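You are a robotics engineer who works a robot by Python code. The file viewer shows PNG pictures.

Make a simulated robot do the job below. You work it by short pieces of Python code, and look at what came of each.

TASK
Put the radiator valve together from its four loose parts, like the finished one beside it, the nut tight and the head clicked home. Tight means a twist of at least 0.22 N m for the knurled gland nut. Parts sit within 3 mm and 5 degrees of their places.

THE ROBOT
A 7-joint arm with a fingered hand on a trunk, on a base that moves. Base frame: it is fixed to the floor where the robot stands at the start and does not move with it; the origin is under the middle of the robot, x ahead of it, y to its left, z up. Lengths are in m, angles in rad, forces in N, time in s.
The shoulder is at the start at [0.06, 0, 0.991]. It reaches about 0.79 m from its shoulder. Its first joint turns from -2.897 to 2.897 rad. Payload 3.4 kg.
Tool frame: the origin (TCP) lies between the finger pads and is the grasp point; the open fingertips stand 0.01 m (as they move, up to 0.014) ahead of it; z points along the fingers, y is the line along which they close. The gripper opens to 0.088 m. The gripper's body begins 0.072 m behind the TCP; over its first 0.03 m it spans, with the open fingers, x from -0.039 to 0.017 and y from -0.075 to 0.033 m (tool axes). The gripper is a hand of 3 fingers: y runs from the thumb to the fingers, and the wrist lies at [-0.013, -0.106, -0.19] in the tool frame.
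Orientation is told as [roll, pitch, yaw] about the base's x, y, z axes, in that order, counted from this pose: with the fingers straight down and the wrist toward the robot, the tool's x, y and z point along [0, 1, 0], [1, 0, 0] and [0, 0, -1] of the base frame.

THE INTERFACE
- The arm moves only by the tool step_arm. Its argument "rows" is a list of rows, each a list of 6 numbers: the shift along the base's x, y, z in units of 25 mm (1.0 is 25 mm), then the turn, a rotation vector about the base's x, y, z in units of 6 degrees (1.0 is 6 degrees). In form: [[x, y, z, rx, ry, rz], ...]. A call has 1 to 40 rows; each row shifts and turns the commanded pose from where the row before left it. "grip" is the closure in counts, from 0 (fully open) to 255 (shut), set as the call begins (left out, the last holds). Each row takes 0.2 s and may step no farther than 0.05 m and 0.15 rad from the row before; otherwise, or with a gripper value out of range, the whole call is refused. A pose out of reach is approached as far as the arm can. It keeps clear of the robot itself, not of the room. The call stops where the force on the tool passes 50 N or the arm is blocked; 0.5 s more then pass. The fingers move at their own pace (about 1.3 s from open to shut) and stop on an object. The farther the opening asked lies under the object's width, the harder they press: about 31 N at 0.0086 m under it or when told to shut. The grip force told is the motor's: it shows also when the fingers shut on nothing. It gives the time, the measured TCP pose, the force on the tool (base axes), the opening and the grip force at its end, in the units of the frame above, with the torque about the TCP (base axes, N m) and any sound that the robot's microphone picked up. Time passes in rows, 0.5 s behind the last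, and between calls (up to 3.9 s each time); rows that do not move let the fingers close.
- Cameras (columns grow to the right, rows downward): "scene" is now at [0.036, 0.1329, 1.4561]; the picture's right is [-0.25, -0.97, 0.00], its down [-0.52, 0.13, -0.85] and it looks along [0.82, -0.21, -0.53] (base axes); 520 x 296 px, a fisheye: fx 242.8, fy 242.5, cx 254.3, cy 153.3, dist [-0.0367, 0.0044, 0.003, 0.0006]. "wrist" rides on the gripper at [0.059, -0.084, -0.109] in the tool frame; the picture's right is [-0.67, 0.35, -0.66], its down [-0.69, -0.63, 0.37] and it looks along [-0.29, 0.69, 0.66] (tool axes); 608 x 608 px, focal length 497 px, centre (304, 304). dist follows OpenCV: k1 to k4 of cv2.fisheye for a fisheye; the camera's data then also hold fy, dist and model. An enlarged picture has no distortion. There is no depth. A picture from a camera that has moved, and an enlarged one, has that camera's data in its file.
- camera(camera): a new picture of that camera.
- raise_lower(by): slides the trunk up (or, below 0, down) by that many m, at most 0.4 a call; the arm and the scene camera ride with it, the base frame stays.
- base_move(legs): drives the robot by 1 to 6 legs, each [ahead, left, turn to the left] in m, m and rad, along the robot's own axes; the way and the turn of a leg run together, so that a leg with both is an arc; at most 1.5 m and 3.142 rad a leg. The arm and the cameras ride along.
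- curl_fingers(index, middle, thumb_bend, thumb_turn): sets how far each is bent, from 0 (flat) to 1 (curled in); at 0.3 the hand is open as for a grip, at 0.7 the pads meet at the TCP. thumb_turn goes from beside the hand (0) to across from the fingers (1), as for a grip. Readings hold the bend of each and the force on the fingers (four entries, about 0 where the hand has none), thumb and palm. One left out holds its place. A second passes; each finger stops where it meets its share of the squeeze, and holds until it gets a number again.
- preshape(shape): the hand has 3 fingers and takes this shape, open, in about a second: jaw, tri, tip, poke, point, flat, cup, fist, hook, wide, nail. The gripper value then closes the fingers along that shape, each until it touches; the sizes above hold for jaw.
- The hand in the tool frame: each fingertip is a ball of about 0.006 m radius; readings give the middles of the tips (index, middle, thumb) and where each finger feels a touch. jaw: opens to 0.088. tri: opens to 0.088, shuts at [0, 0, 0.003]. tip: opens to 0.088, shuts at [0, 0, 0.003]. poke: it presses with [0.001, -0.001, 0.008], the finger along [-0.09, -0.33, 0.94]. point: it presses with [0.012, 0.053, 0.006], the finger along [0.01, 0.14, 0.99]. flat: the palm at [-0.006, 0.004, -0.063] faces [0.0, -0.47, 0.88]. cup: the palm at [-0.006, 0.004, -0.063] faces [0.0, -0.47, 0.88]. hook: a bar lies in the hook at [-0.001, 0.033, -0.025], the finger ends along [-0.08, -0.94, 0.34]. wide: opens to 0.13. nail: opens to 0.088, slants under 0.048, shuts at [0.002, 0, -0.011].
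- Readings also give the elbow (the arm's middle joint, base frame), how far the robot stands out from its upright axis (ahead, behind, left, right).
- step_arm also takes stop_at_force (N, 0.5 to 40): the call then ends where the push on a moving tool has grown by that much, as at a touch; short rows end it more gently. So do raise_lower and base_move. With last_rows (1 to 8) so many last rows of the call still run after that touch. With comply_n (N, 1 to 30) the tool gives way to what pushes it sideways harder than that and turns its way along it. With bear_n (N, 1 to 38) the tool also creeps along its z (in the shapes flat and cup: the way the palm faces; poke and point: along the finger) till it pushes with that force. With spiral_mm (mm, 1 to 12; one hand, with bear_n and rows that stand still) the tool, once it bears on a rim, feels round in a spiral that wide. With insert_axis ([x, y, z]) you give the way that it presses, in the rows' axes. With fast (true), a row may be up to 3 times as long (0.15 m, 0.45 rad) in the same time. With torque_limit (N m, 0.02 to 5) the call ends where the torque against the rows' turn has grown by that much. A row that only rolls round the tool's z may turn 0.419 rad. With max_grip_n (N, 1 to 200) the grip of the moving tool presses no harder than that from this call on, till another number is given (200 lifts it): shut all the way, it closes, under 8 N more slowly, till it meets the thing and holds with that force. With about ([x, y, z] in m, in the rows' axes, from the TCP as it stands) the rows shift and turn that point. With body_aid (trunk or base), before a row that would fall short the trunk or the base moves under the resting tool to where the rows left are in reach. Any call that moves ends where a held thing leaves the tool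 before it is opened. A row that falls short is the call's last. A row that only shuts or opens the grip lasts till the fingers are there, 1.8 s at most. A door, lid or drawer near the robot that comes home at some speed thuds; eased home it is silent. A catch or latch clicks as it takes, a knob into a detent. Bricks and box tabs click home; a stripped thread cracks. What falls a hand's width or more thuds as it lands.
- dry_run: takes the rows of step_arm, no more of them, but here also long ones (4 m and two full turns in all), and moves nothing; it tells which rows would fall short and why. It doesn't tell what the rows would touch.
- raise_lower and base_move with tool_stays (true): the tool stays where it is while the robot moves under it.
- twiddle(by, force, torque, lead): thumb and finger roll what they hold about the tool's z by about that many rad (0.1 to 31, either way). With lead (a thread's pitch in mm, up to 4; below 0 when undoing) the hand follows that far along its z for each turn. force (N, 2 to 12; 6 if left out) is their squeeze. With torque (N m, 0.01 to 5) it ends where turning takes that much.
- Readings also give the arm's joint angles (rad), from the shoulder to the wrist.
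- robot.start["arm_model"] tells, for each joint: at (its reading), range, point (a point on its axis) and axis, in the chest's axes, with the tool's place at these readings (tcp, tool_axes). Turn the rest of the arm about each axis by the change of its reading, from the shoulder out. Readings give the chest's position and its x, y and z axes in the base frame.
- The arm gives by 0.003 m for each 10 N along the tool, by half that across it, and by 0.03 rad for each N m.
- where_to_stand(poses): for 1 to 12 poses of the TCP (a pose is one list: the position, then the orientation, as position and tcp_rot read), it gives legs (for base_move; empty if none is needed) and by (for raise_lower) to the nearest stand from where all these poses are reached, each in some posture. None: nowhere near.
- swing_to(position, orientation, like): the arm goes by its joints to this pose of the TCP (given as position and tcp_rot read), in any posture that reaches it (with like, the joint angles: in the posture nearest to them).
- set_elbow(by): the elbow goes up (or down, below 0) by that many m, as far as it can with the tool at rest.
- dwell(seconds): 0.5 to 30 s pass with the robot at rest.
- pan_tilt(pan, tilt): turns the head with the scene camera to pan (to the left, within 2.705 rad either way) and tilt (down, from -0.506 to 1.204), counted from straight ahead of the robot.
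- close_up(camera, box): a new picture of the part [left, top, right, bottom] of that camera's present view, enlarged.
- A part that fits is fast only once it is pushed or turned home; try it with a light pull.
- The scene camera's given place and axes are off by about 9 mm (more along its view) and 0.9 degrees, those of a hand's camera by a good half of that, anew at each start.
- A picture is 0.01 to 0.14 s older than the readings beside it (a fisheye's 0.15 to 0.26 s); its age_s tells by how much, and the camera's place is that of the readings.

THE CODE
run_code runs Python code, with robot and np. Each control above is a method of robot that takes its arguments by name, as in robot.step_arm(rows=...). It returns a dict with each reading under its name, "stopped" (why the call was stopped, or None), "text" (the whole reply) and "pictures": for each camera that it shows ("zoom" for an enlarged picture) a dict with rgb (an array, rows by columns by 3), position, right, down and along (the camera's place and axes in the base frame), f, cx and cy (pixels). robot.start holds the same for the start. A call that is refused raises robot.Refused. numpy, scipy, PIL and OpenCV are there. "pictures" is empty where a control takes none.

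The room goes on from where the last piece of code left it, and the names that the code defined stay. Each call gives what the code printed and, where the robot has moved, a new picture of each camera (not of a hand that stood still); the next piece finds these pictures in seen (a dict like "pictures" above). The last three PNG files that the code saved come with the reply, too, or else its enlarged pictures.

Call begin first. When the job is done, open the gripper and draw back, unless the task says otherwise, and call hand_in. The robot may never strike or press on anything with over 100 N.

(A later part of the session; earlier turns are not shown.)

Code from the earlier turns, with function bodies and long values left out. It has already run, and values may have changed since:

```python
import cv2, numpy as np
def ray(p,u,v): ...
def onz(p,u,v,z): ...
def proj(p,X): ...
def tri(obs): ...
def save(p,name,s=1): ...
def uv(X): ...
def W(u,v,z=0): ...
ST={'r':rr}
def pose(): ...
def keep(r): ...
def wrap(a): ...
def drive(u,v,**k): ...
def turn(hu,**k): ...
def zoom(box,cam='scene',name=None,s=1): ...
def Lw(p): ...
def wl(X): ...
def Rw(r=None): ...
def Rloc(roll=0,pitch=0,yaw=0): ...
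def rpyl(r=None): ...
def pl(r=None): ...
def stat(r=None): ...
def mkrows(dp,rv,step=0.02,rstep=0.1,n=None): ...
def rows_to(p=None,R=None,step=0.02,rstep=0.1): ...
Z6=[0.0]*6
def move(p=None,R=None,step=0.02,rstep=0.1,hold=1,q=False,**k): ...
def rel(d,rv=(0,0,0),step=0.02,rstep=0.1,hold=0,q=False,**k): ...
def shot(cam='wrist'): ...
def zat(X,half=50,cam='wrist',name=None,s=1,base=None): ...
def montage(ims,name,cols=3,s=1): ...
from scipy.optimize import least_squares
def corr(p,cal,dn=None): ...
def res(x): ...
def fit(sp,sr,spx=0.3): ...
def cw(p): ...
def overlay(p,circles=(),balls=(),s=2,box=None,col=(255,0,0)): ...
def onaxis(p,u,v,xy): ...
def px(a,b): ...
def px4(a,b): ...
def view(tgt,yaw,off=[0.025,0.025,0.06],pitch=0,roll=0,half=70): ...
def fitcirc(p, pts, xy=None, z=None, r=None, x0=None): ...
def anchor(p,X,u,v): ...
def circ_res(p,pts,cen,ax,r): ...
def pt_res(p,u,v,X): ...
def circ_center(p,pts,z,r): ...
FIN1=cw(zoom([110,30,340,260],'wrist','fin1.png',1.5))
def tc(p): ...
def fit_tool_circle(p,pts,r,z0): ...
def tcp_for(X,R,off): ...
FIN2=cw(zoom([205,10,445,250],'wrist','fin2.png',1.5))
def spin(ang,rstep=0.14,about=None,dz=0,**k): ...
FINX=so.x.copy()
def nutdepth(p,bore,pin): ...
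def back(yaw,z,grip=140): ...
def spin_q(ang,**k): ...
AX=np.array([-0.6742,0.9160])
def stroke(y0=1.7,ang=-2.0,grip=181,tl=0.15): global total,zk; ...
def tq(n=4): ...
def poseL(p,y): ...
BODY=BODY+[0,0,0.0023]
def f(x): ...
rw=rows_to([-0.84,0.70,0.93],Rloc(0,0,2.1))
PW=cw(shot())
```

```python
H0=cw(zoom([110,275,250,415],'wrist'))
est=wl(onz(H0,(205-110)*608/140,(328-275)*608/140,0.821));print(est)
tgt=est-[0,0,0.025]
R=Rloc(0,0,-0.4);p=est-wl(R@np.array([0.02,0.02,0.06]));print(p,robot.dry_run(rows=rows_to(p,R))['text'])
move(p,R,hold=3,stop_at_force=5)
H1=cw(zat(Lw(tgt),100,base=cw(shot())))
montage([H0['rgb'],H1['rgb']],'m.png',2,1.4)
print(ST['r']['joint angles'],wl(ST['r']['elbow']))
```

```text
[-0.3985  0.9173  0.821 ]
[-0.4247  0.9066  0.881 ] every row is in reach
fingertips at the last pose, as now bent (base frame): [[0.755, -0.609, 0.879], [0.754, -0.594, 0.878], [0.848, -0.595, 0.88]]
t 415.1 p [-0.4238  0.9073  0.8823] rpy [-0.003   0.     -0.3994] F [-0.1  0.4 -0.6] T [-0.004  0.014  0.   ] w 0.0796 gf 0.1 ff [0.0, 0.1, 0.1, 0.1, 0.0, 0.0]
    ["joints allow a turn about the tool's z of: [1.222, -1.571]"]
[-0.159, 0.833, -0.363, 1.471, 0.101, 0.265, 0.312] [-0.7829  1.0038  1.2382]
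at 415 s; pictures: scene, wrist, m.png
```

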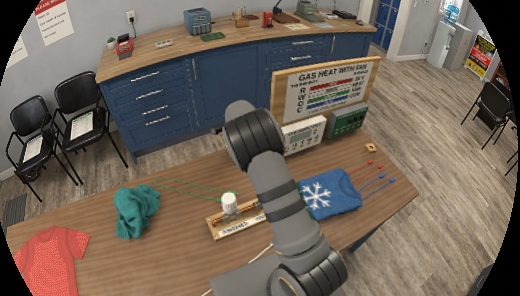

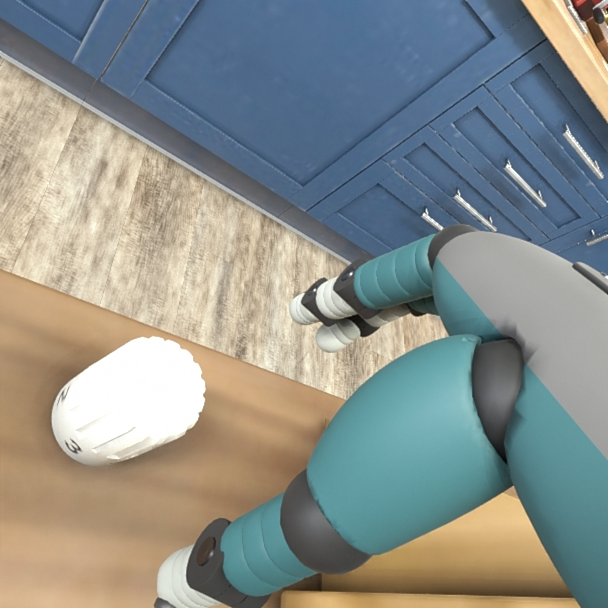

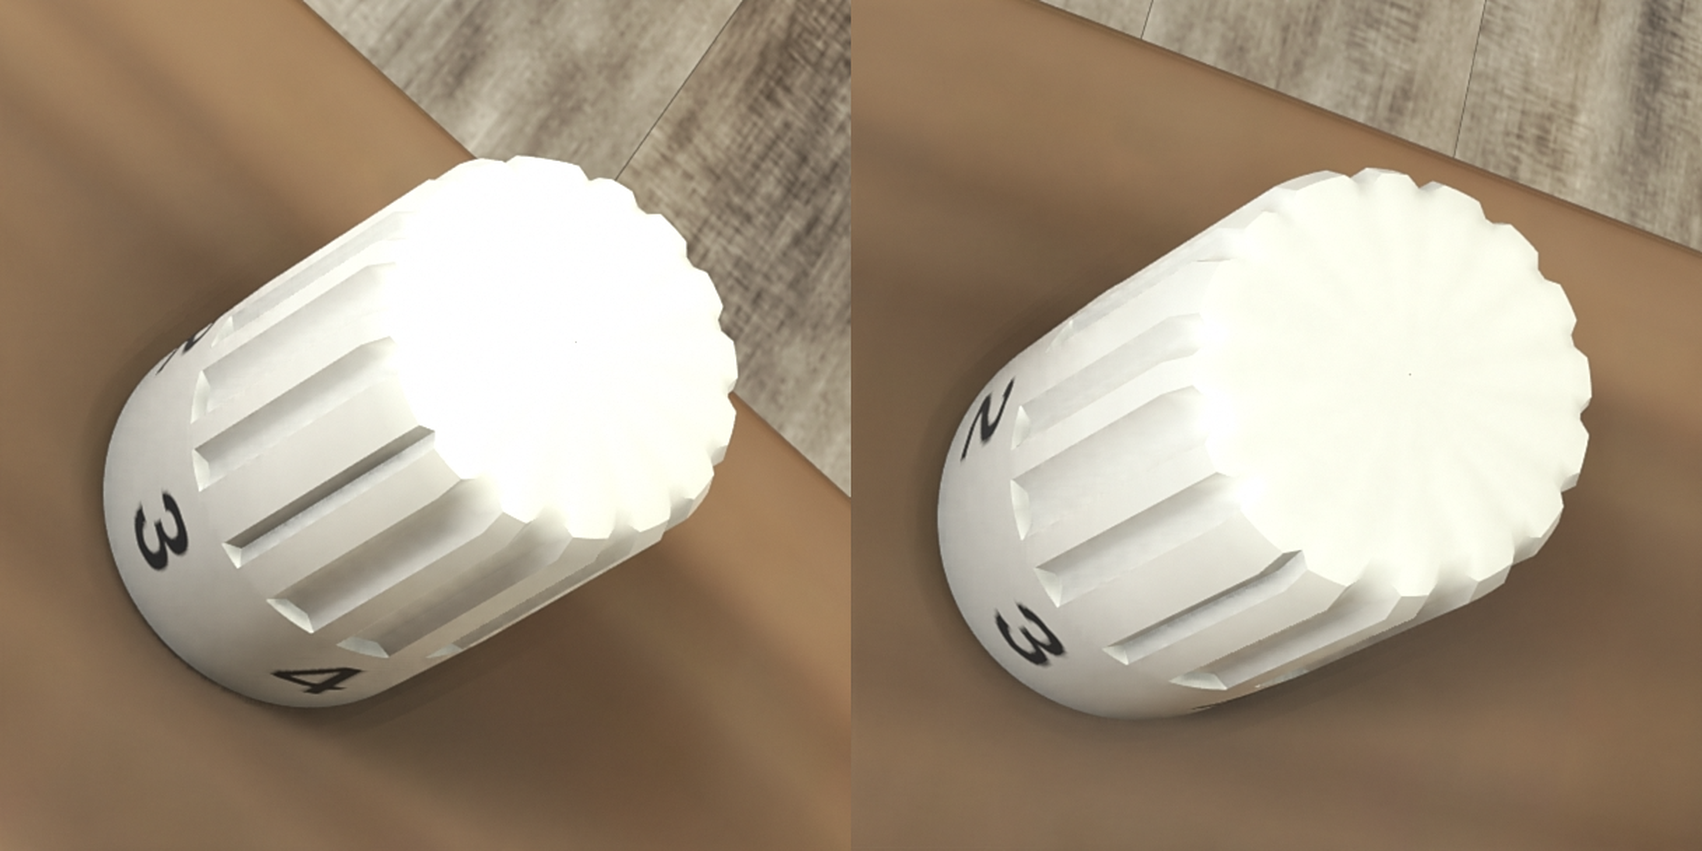

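```python
def f(x):
    c=x[:2];up=np.array([0,0,1.]);C=lambda z:np.r_[c,z]
    r=pt_res(H0,576/1.4,342/1.4,C(x[2]))+pt_res(H1,(1410-851.2)/1.4,374/1.4,C(x[2]))
    r+=circ_res(H0,np.array([(103,490),(143,615),(225,686),(310,708)])/1.4,C(0.7607),up,x[3])
    r+=circ_res(H1,(np.array([(937,515),(970,625),(1055,699),(1140,718)])-[851.2,0])/1.4,C(0.7607),up,x[3])
    return np.array(r)*1000
so=least_squares(f,[-0.3985,0.917,0.821,0.022],x_scale=0.001);print(so.x,so.fun.round(2))
HD=so.x.copy()
def cyl(p,u,v,c,r):
    o,d=ray(p,u,v);o=wl(o);d=wl(d);w=o[:2]-c;a=d[:2]@d[:2];b=w@d[:2];t=(-b-np.sqrt(b*b-a*(w@w-r*r)))/a;X=o+t*d
    return round(np.degrees(np.arctan2(X[1]-c[1],X[0]-c[0]))%360,1),round(X[2],4)
rr_=0.0222
print('loose groove',cyl(H0,240/1.4,569/1.4,HD[:2],rr_),cyl(H1,(1127-851.2)/1.4,665/1.4,HD[:2],rr_))
print('loose 3',cyl(H0,161/1.4,531/1.4,HD[:2],rr_),cyl(H1,(1029-851.2)/1.4,635/1.4,HD[:2],rr_))
print('fin groove',cyl(FIN1,370/1.5,549/1.5,FINX[:2],rr_),cyl(FIN2,343/1.5,490/1.5,FINX[:2],rr_))
print('fin 3',cyl(FIN1,274/1.5,540/1.5,FINX[:2],rr_),cyl(FIN2,244/1.5,484/1.5,FINX[:2],rr_))
print('top radius',fitcirc(H1,(np.array([(1591,390),(1400,168),(1420,596),(1198,390),(1540,260)])-[851.2,0])/1.4,z=HD[2]-0.002))
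```

```text
[-0.399   0.9155  0.8195  0.0222] [ 0.17 -0.31  0.2  -0.16  0.3  -0.2   0.7   0.43  0.16  0.1  -0.26 -0.49
 -0.43 -0.22]
loose groove (np.float64(166.2), np.float64(0.7811)) (np.float64(167.1), np.float64(0.7824))
loose 3 (np.float64(146.3), np.float64(0.7708)) (np.float64(147.6), np.float64(0.7727))
fin groove (np.float64(231.0), np.float64(0.8761)) (np.float64(230.5), np.float64(0.8767))
fin 3 (np.float64(211.8), np.float64(0.866)) (np.float64(211.0), np.float64(0.8663))
top radius (array([ 0.8175, -0.3981,  0.9147,  0.02  ]), np.float64(0.0004892553416666126))
at 415 s; pictures: none, as the robot has not moved
```

```python
R=Rloc(0,0,-0.15);HC=np.array([-0.0012,-0.0005,0])
hx=list(HD[:2])
print(robot.dry_run(rows=rows_to(tcp_for(hx+[0.797],R,HC),R))['text'])
move(tcp_for(hx+[0.85],R,HC),R,grip=60,hold=2,step=0.01)
z=cw(zat(Lw(hx+[0.81]),100,base=cw(shot())))
move(tcp_for(hx+[0.799],R,HC),R,step=0.004,stop_at_force=2)
z2=cw(zoom([170,300,410,540],'wrist'))
HEADC=[(hx+[0.8195],0.0005),(hx+[0.8175],0.020),(hx+[0.7607],0.0222)]
montage([overlay(z,HEADC,s=1),overlay(z2,HEADC,s=1)],'m.png',2,1.4)
print(ST['r']['joint angles'],wl(ST['r']['elbow']),ST['r']['chest position'])
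```

```text
every row is in reach
fingertips at the last pose, as now bent (base frame): [[0.741, -0.64, 0.793], [0.736, -0.625, 0.792], [0.827, -0.604, 0.794]]
t 416.7 p [-0.3988  0.9142  0.8501] rpy [ 0.      0.001  -0.1564] F [-0.1  0.9 -0.1] T [-0.004  0.014 -0.02 ] w 0.0682 gf 0.1 ff [0.0, 0.0, 0.0, 0.1, 0.1, 0.0]
    ['mean force: [0.32, -0.49, -0.13]', "joints allow a turn about the tool's z of: [1.222, -1.047]"]
t 419.7 p [-0.3986  0.9177  0.7986] rpy [ 0.      0.002  -0.1474] F [-0.5 -0.4 -0.4] T [-0.05 -0.03  0.01] w 0.0681 gf 0.2 ff [0.1, 0.1, 0.0, 0.0, 0.0, 0.0]
    ["joints allow a turn about the tool's z of: [1.222, -1.047]"]
[0.098, 1.082, -0.045, 1.257, 0.054, 0.161, 0.003] [-0.749   0.9525  1.1776] [1.3911, -0.3664, 1.0877]
at 420 s; pictures: scene, wrist, m.png
```

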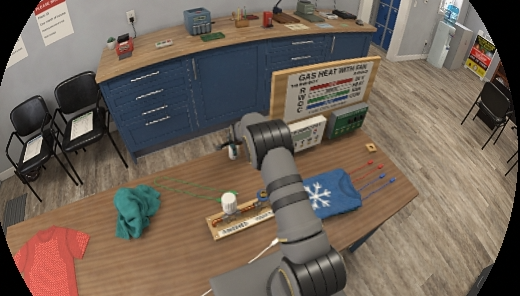

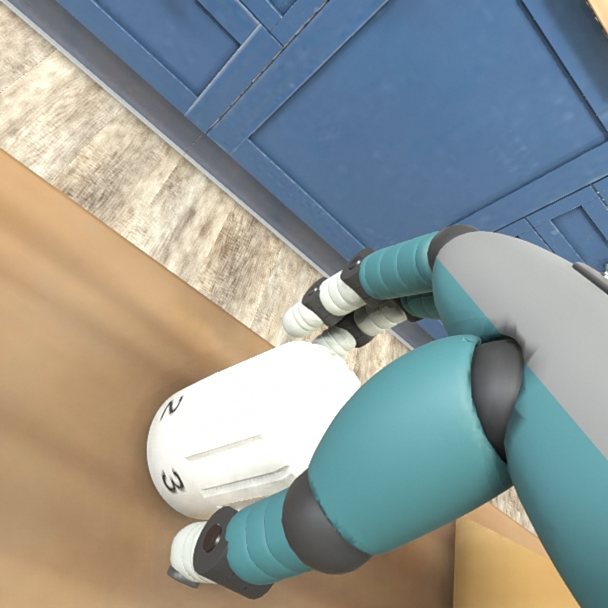

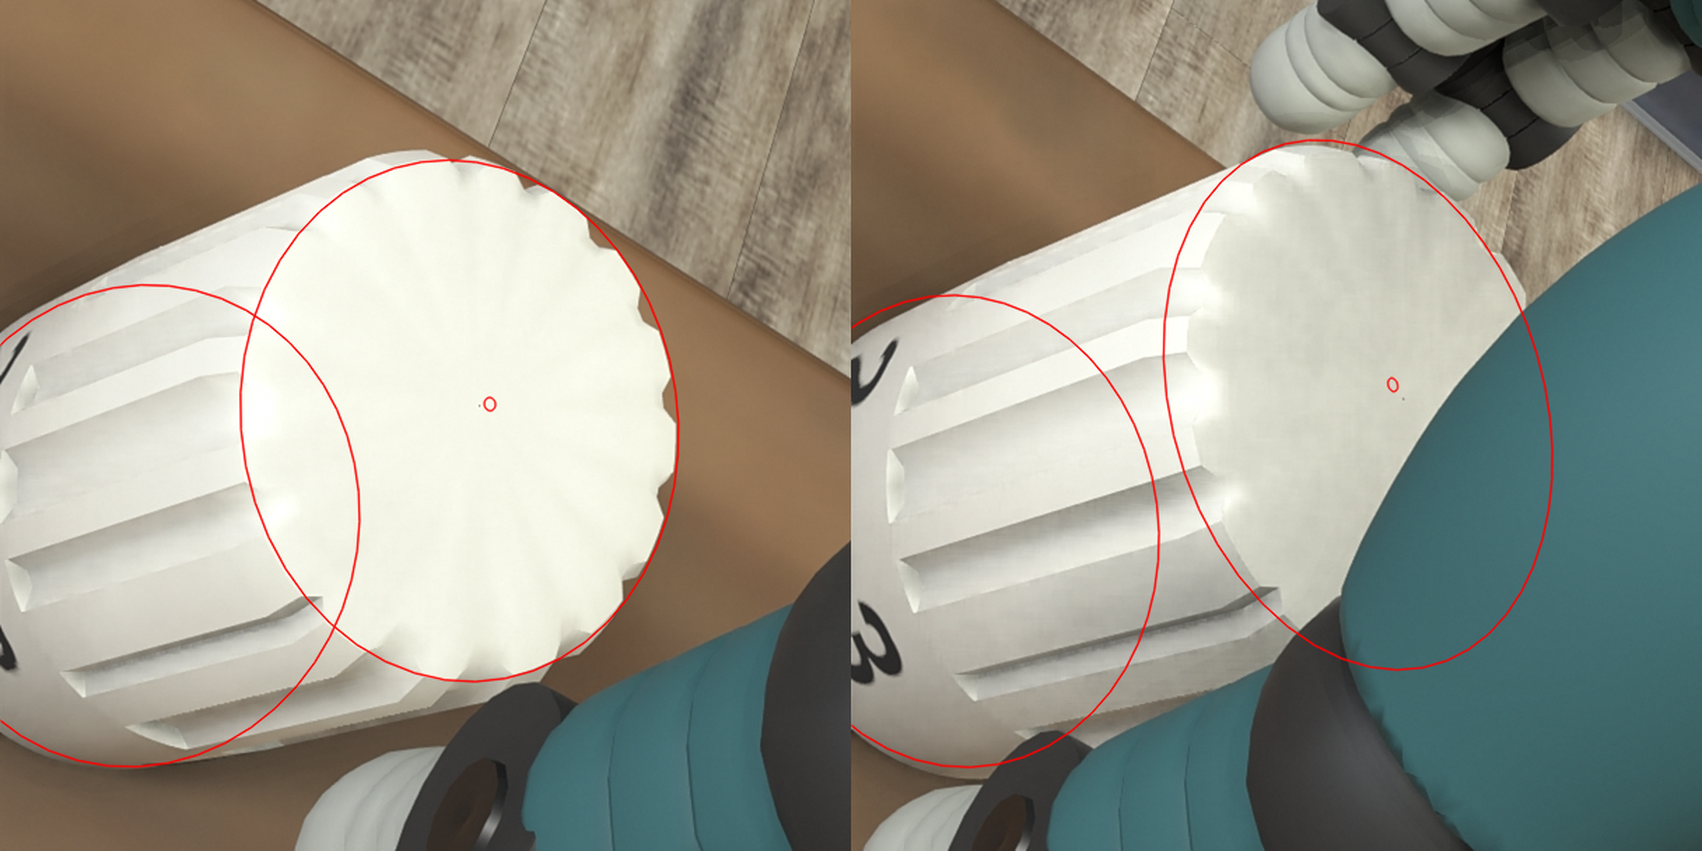

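```python
c=onz(tc(z2),(1403.5-851.2)/1.4,399/1.4,0.7988-0.8195);print(c)
d=wl(Rw()@(c-HC));print(d)
rel([d[0],d[1],-0.002],hold=1)
r=keep(robot.step_arm(rows=[Z6]*5,grip=125));stat()
r=keep(robot.step_arm(rows=[Z6]*5,grip=150));stat();print(r['fingertips'])
za=zoom([135,300,395,560],'wrist');Ra=Rw()
r=keep(robot.step_arm(rows=[Z6]*5,grip=161));stat();print(r['fingertips'])
rel([0,0,0.015],step=0.003,hold=3);print(ST['r']['fingertips'])
zb=zoom([135,300,395,560],'wrist')
montage([za['rgb'],zb['rgb']],'m.png',2,1.4)
```

```text
[-0.0022 -0.0014 -0.0207]
[-0.001  -0.0008  0.0207]
t 420.4 p [-0.398   0.9182  0.7972] rpy [ 0.      0.002  -0.1474] F [ 0.3 -0.1  0.1] T [ 0.026 -0.014 -0.02 ] w 0.0681 gf 0.0 ff [0.0, 0.0, 0.0, 0.0, 0.0, 0.0]
    ["joints allow a turn about the tool's z of: [1.222, -1.047]"]
t 422.4 p [-0.398   0.9182  0.7971] rpy [ 0.      0.002  -0.1474] F [ 0.5  0.4 -0.3] T [-0.045  0.001  0.   ] w 0.0456 gf 0.1 ff [0.0, 0.1, 0.0, 0.1, 0.0, 0.1]
    ['mean force: [-0.01, -0.25, -0.2]', "joints allow a turn about the tool's z of: [1.222, -1.047]"]
t 424.4 p [-0.398   0.9182  0.7972] rpy [ 0.      0.002  -0.1474] F [-0.8 -0.8  0.5] T [-0.009  0.005  0.   ] w 0.0373 gf 3.1 ff [3.3, 2.3, 0.0, 0.0, 5.2, 0.1]
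    ['mean force: [-0.15, 0.11, 0.0]', 'touch: [[0.0037, 0.0213, 0.0039], [-0.0092, 0.0206, 0.0043], [-0.0015, -0.0209, 0.0033]]', "joints allow a turn about the tool's z of: [1.222, -1.047]"]
[[0.0047, 0.0233, 0.0032], [-0.0088, 0.0261, 0.0041], [-0.0006, -0.0258, 0.0032]]
t 425.9 p [-0.3979  0.9181  0.7973] rpy [ 0.      0.002  -0.1474] F [-0.3 -0.4 -0.6] T [ 0.013 -0.018  0.02 ] w 0.035 gf 8.4 ff [5.4, 4.0, 0.0, 0.0, 8.6, 0.1]
    ['mean force: [-0.07, -0.16, 0.03]', 'touch: [[0.003, 0.0202, 0.0039], [-0.009, 0.0209, 0.0041], [-0.0004, -0.0215, 0.0034]]', "joints allow a turn about the tool's z of: [1.222, -1.047]"]
[[0.0041, 0.0239, 0.0041], [-0.0096, 0.0255, 0.0041], [-0.0003, -0.025, 0.0024]]
t 427.6 p [-0.3996  0.9173  0.8107] rpy [ 0.      0.002  -0.1474] F [-1.1 -1.  -1.6] T [ 0.023  0.022 -0.02 ] w 0.0358 gf 11.9 ff [7.3, 5.4, 0.0, 0.1, 12.1, 0.0]
    ['mean force: [0.24, -0.23, -0.74]', 'touch: [[0.0041, 0.0206, 0.0032], [-0.0087, 0.0204, 0.0033], [-0.0014, -0.0215, 0.003]]', "joints allow a turn about the tool's z of: [1.222, -1.047]"]
[[0.0051, 0.0226, 0.0033], [-0.0094, 0.0249, 0.0026], [-0.0003, -0.025, 0.0024]]
at 428 s; pictures: scene, wrist, m.png
```

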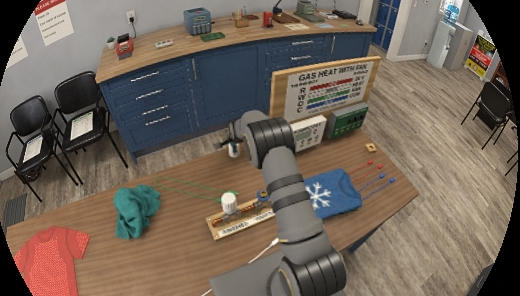

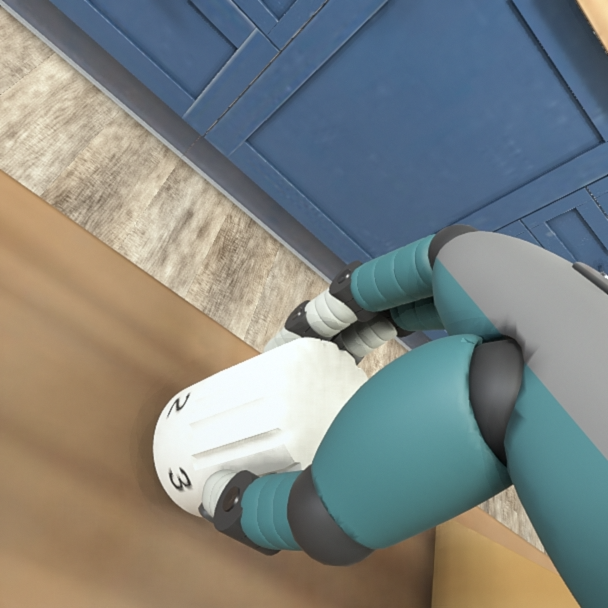

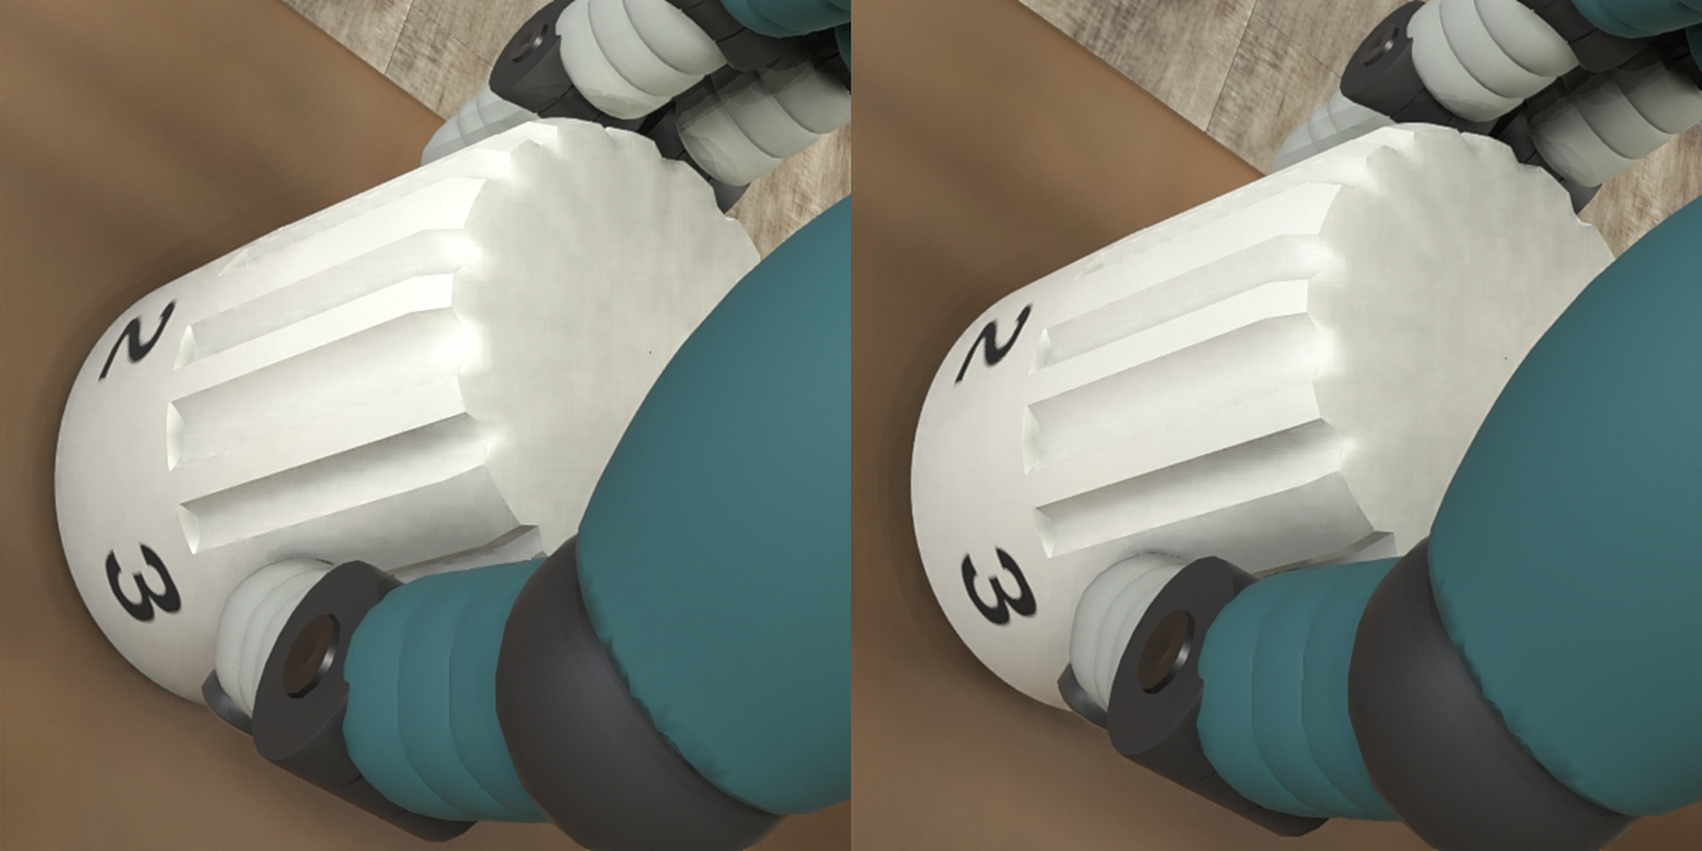

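```python
move([-0.42,0.917,0.93],None,step=0.012,q=True)
move([-0.56,0.905,1.09],Rloc(0,0,0.3),step=0.015)
drive(1.17,-0.98)
drive(1.17,-1.03)
stat()
keep(robot.raise_lower(by=-0.10));stat();print(ST['r']['chest position'])
R=Rloc(0,0,0.97)
HT=np.array([-0.0018,-0.0008,0])
move(tcp_for(list(AX)+[0.96],R,HT),R,step=0.012,q=True)
move(tcp_for(list(AX)+[0.918],R,HT),R,step=0.008,hold=3)
keep(robot.pan_tilt(pan=-0.55,tilt=0.85))
print(ST['r']['fingertips'],ST['r']['joint angles'])
S1=zat(Lw(BODY+[0,0.02,0.04]),28,'scene','s1.png',2)
W1=cw(zoom([85,270,385,570],'wrist','w1.png',1.5))
```

```text
t 434.1 p [-0.558   0.9062  1.092 ] rpy [ 0.003  -0.002   0.3056] F [-0.2  0.8  0.1] T [0.01 0.04 0.01] w 0.0362 gf 12.3 ff [7.3, 5.4, 0.0, 0.1, 12.1, 0.0]
    ['touch: [[0.0044, 0.0201, 0.003], [-0.0093, 0.021, 0.003], [-0.0013, -0.0209, 0.0018]]', "joints allow a turn about the tool's z of: [2.618, -1.745]"]
at [ 1.1667 -0.981   0.    ] -3.1310000000000002
at [ 1.1733 -1.036   0.    ] -3.135
t 436.8 p [-0.675   0.9615  1.0907] rpy [ 0.003  -0.002   0.3056] F [-0.9  0.   0.2] T [0.005 0.009 0.02 ] w 0.0362 gf 12.9 ff [7.4, 5.3, 0.1, 0.0, 12.0, 0.0]
    ['touch: [[0.004, 0.0201, 0.0041], [-0.0091, 0.0209, 0.0036], [-0.0014, -0.0216, 0.0016]]']
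t 438.7 p [-0.6751  0.9603  0.9913] rpy [ 0.005  -0.002   0.3056] F [-0.3 -0.1 -1. ] T [-0.026  0.014  0.02 ] w 0.0361 gf 12.6 ff [7.1, 5.1, 0.0, 0.1, 11.9, 0.1]
    ['touch: [[0.0036, 0.0203, 0.0039], [-0.0088, 0.0212, 0.0035], [0.0001, -0.0209, 0.0031]]']
[1.5188, -0.3592, 0.9886]
t 442.4 p [-0.6748  0.9177  0.9192] rpy [-0.003  -0.001   0.9676] F [0.4 0.3 0.3] T [ 0.014  0.026 -0.01 ] w 0.0358 gf 11.6 ff [6.7, 5.1, 0.1, 0.0, 11.3, 0.0]
    ['mean force: [-0.01, 0.19, -0.8]', 'touch: [[0.0041, 0.0198, 0.0026], [-0.0094, 0.0215, 0.0034], [0.0005, -0.0216, 0.0028]]', "joints allow a turn about the tool's z of: [1.047, -1.222]"]
[[0.0052, 0.0236, 0.0036], [-0.0092, 0.0251, 0.003], [0.0006, -0.0267, 0.0032]] [0.822, 0.48, 0.412, 1.553, 0.513, 1.1, -1.642]
at 443 s; pictures: scene, wrist, s1.png, w1.png
```

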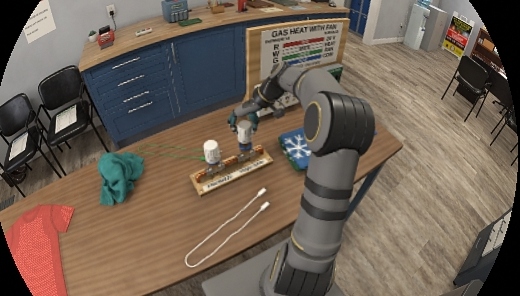

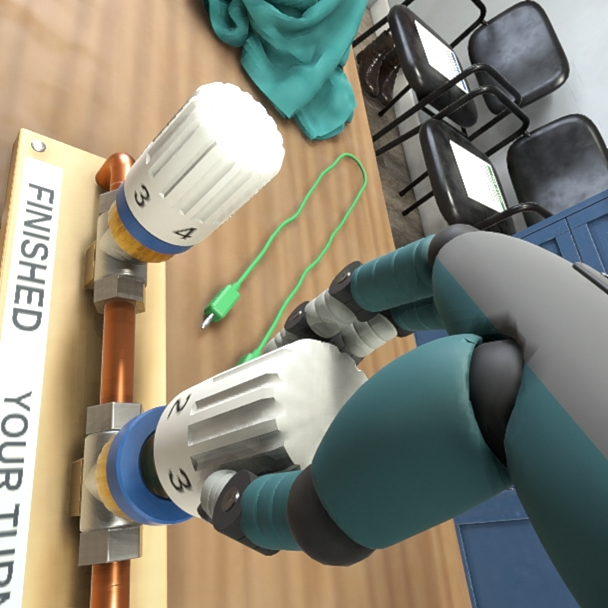

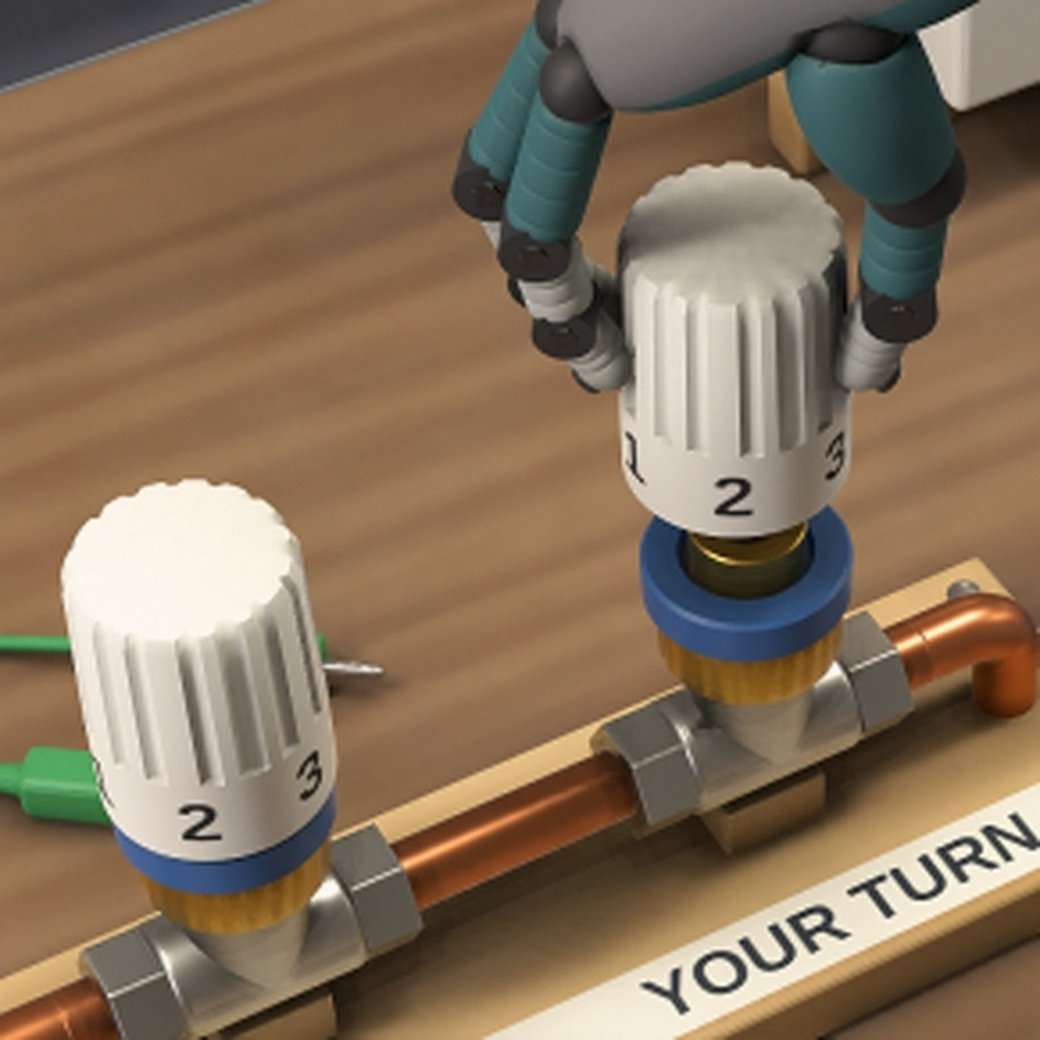

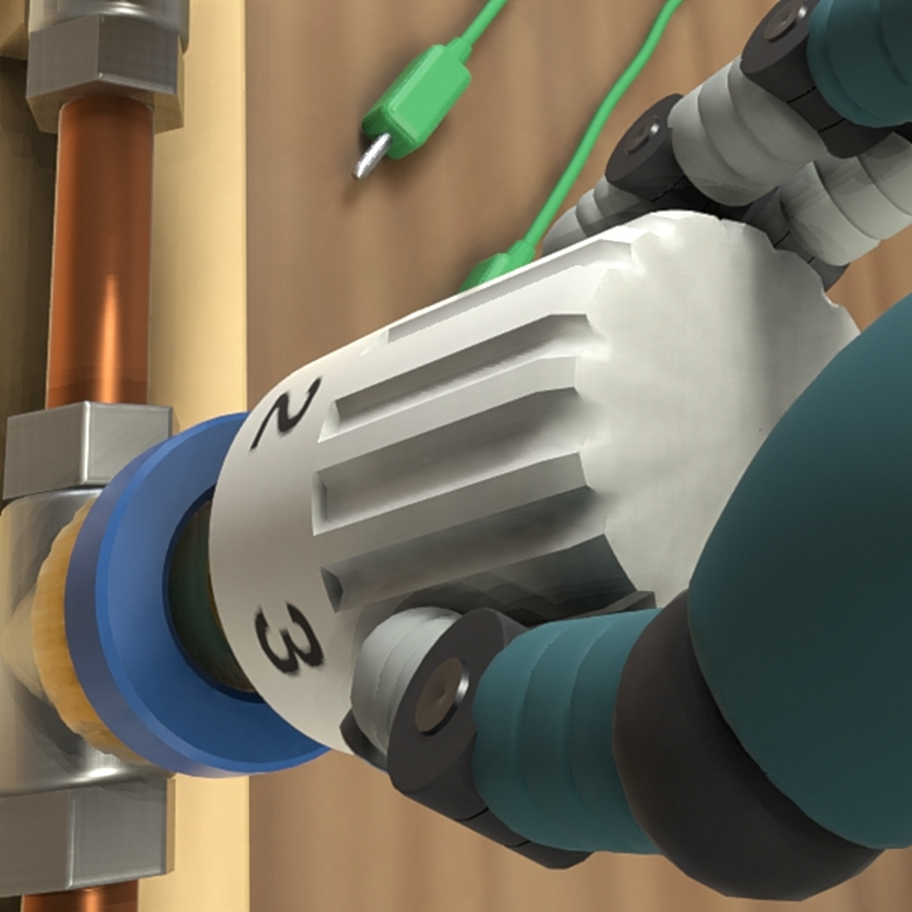

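```python
ZR=0.8592
AXs=np.r_[AX,ZR]
cW,e=circ_center(W1,np.array([(107,590),(125,505),(175,445),(245,415),(130,692),(185,752),(260,770)])/1.5,ZR,0.0204);print(cW,e)
cS,e=circ_center(S1,np.array([(640,553),(853,548),(748,629),(680,612),(820,604)])/2,ZR-0.0006,0.0213);print(cS,e)
Wq=dict(W1);Wq['position']=W1['position']+Lw(AXs-cW);Sq=dict(S1);Sq['position']=S1['position']+Lw(AXs-cS-[0,0,0.0006])
def f(x):
    P=x[:3];ax=np.array([x[3],x[4],1]);ax/=np.linalg.norm(ax)
    r=pt_res(Wq,760/1.5,430/1.5,P+0.0588*ax)+pt_res(Sq,732/2,229/2,P+0.0588*ax)
    r+=circ_res(Wq,np.array([(209,540),(222,460),(228,635),(280,713),(340,750)])/1.5,P,ax,x[5])
    r+=circ_res(Sq,np.array([(738,537),(650,512),(822,508),(690,531),(785,529)])/2,P,ax,x[5])
    return np.array(r)*1000
so=least_squares(f,np.r_[AX,0.882,0,0,0.0222],x_scale=0.001);print(so.x,so.fun.round(2));print(so.x[:3]-AXs)
print('3:',cyl(Wq,288/1.5,641/1.5,so.x[:2],0.0222))
```

```text
[-0.6744  0.9161  0.8592] [-0.33  0.05  0.08  0.34  0.01  0.33  0.14]
[-0.683   0.8924  0.8586] [ 0.09  0.19  0.23 -0.08 -0.23]
[-0.6721  0.9171  0.8847 -0.0222 -0.0219  0.0224] [ 0.3  -0.04  0.31 -0.32  0.02 -0.33 -0.12  0.05 -0.21 -0.05  0.03 -0.06
  0.02  0.24 -0.08  0.17]
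[0.0021 0.0011 0.0255]
3: (np.float64(212.2), np.float64(0.8943))
at 443 s; pictures: none, as the robot has not moved
```

```python
rel([-0.002,-0.001,-0.010],step=0.003,hold=2)
rel([0,0,-0.018],step=0.001,stop_at_force=4)
keep(robot.dwell(seconds=0.6));stat()
S1=zat(Lw(BODY+[0,0.04,0.03]),28,'scene','s1.png',2)
W1=cw(zoom([85,270,385,570],'wrist','w1.png',1.5))
```

```text
t 444.9 p [-0.6778  0.9172  0.9093] rpy [ 0.007  -0.001   0.9696] F [-0.6 -0.9 -0.9] T [-0.009  0.005  0.01 ] w 0.0358 gf 12.5 ff [6.8, 5.1, 0.1, 0.0, 11.3, 0.0]
    ['mean force: [0.46, -0.18, -1.16]', 'touch: [[0.0046, 0.02, 0.0027], [-0.0088, 0.0211, 0.0032], [-0.0003, -0.0213, 0.0028]]', "joints allow a turn about the tool's z of: [1.047, -1.396]"]
STOPPED: stopped in row 13: the force on the tool changed by as much as was asked; the commanded pose now lies on the row's line, as far along as the tool got
t 448.0 p [-0.6764  0.9169  0.9003] rpy [0.007  0.     0.9696] F [-0.4 -0.8 -1.2] T [0.009 0.018 0.03 ] w 0.0359 gf 12.4 ff [6.8, 5.1, 0.0, 0.0, 11.5, 0.0]
    ['touch: [[0.0041, 0.0198, 0.0032], [-0.0088, 0.0216, 0.0032], [0.0006, -0.0214, 0.0026]]', "joints allow a turn about the tool's z of: [1.047, -1.396]", "stopped in row 13: the force on the tool changed by as much as was asked; the commanded pose now lies on the row's line, as far along as the tool got"]
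t 448.6 p [-0.6764  0.9169  0.9003] rpy [0.007  0.     0.9696] F [-1.4  0.4 -0.4] T [0.01 0.04 0.  ] w 0.0359 gf 11.8 ff [6.8, 5.2, 0.0, 0.0, 11.4, 0.0]
    ['mean force: [0.32, 0.15, -0.57]', 'touch: [[0.0039, 0.02, 0.0041], [-0.0095, 0.0203, 0.0029], [0.0003, -0.0219, 0.0036]]']
at 449 s; pictures: scene, wrist, s1.png, w1.png
```

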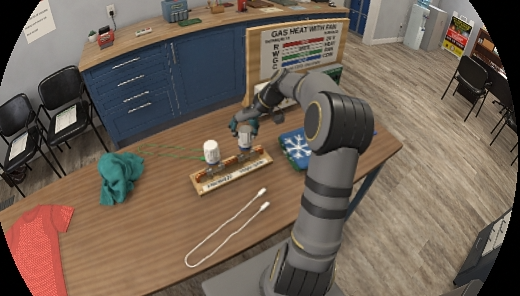

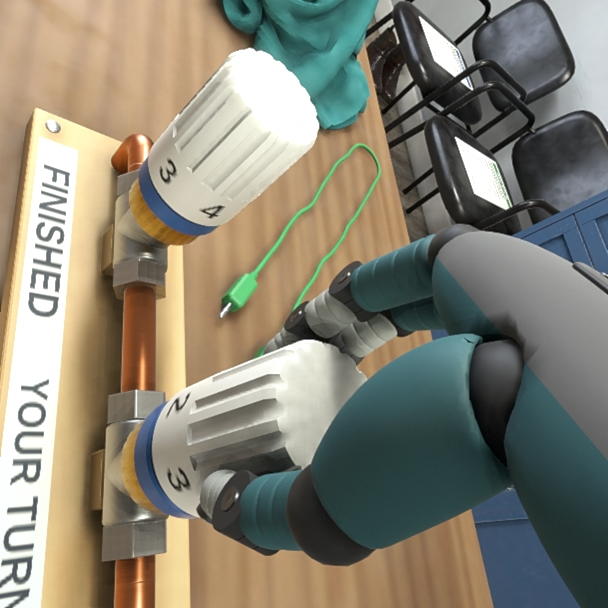

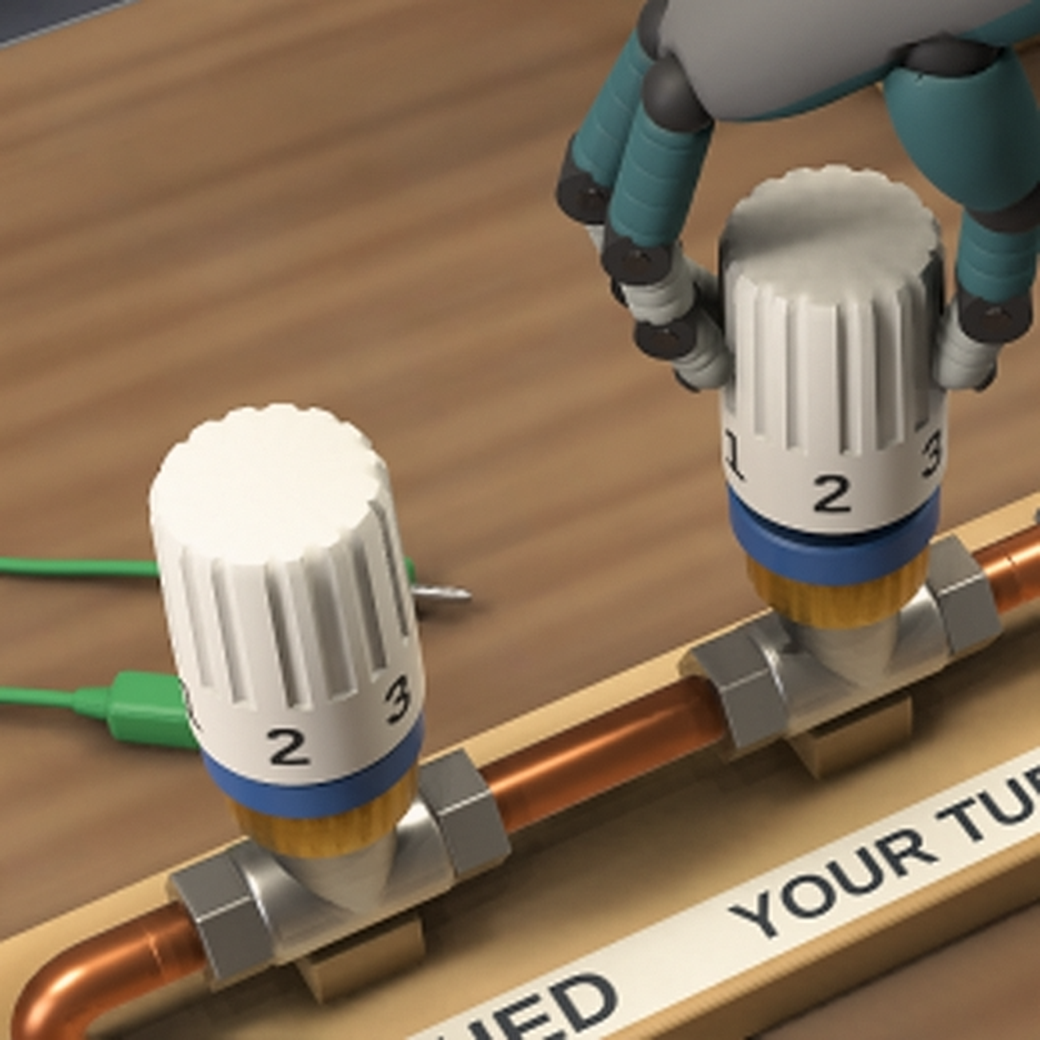

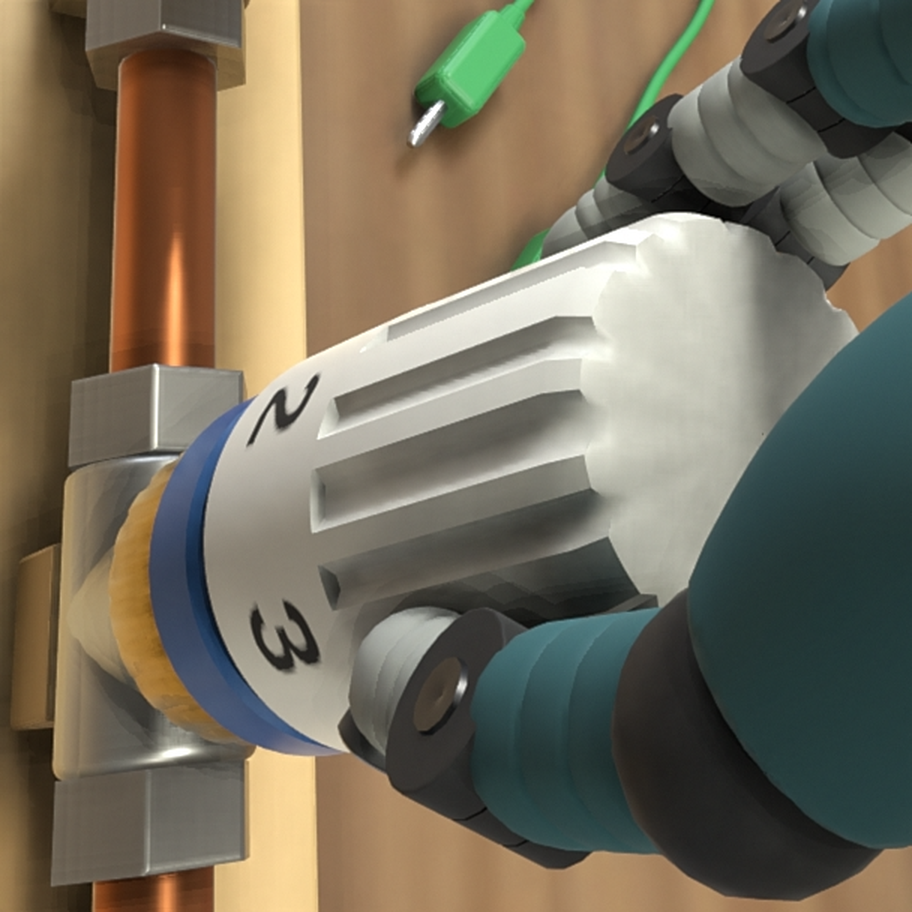

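```python
r=keep(robot.step_arm(rows=[Z6]*5,grip=172));stat()
for i in range(9):
    r=rel([0,0,-0.0012],step=0.0006,hold=2,q=True)
    F=wl(r['mean force']) if 'mean force' in r else wl(r['ft_force'])
    ex=[l for l in r['text'].split('\n') if any(k in l for k in ('sound','click','heard','crack'))]
    print(pl(),F.round(1),r['finger forces'],r.get('touch'),ex)
    if ex or F[2]>18: break
S1=zat(Lw(BODY+[0,0.04,0.03]),28,'scene','s1.png',2)
W1=cw(zoom([85,270,385,570],'wrist','w1.png',1.5))
```

```text
t 450.2 p [-0.6764  0.9169  0.9006] rpy [0.007  0.     0.9696] F [-1.   0.2  0. ] T [0.001 0.045 0.   ] w 0.0343 gf 19.8 ff [9.3, 6.6, 0.1, 0.1, 16.2, 0.0]
    ['mean force: [0.54, 0.61, -0.28]', 'touch: [[0.0039, 0.0195, 0.003], [-0.0089, 0.0218, 0.0028], [0.0009, -0.0224, 0.0029]]', "joints allow a turn about the tool's z of: [1.047, -1.396]"]
[-0.6765  0.917   0.9004] [-0.1 -0.2  3. ] [9.4, 7.7, 0.0, 0.1, 17.0, 0.0] [[0.0035, 0.0189, 0.0036], [-0.0083, 0.0208, 0.0032], [0.0, -0.0227, 0.0034]] []
[-0.6765  0.9171  0.8998] [-0.7  0.3  5.2] [9.5, 7.9, 0.0, 0.0, 17.4, 0.0] [[0.0042, 0.019, 0.0026], [-0.0086, 0.0202, 0.0031], [-0.0001, -0.0215, 0.0029]] []
[-0.6755  0.9173  0.9002] [-0.4  0.   6.6] [9.5, 7.9, 0.1, 0.0, 17.6, 0.0] [[0.0044, 0.0194, 0.0028], [-0.0089, 0.0208, 0.0026], [-0.0005, -0.0219, 0.0026]] []
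[-0.6766  0.9173  0.8983] [-1.2  0.2  6.8] [9.5, 8.0, 0.0, 0.0, 17.7, 0.0] [[0.0048, 0.0187, 0.0032], [-0.0092, 0.0208, 0.0036], [-0.0004, -0.0225, 0.003]] []
[-0.6767  0.918   0.8995] [-1.3 -0.3  8.9] [9.8, 8.0, 0.0, 0.0, 18.0, 0.0] [[0.0049, 0.0186, 0.0026], [-0.0095, 0.0206, 0.0025], [0.0004, -0.0219, 0.0023]] []
[-0.6769  0.9172  0.8962] [-1.4  0.3 10. ] [9.8, 8.1, 0.0, 0.0, 18.4, 0.1] [[0.0039, 0.0187, 0.0035], [-0.0093, 0.0207, 0.0039], [-0.0003, -0.0219, 0.0031]] []
[-0.6766  0.9162  0.8963] [-1.1  0.4  9. ] [9.8, 8.3, 0.1, 0.1, 18.2, 0.0] [[0.0039, 0.0195, 0.0032], [-0.0088, 0.022, 0.003], [-0.0008, -0.0209, 0.003]] ['heard: snap']
at 457 s; pictures: scene, wrist, s1.png, w1.png
```

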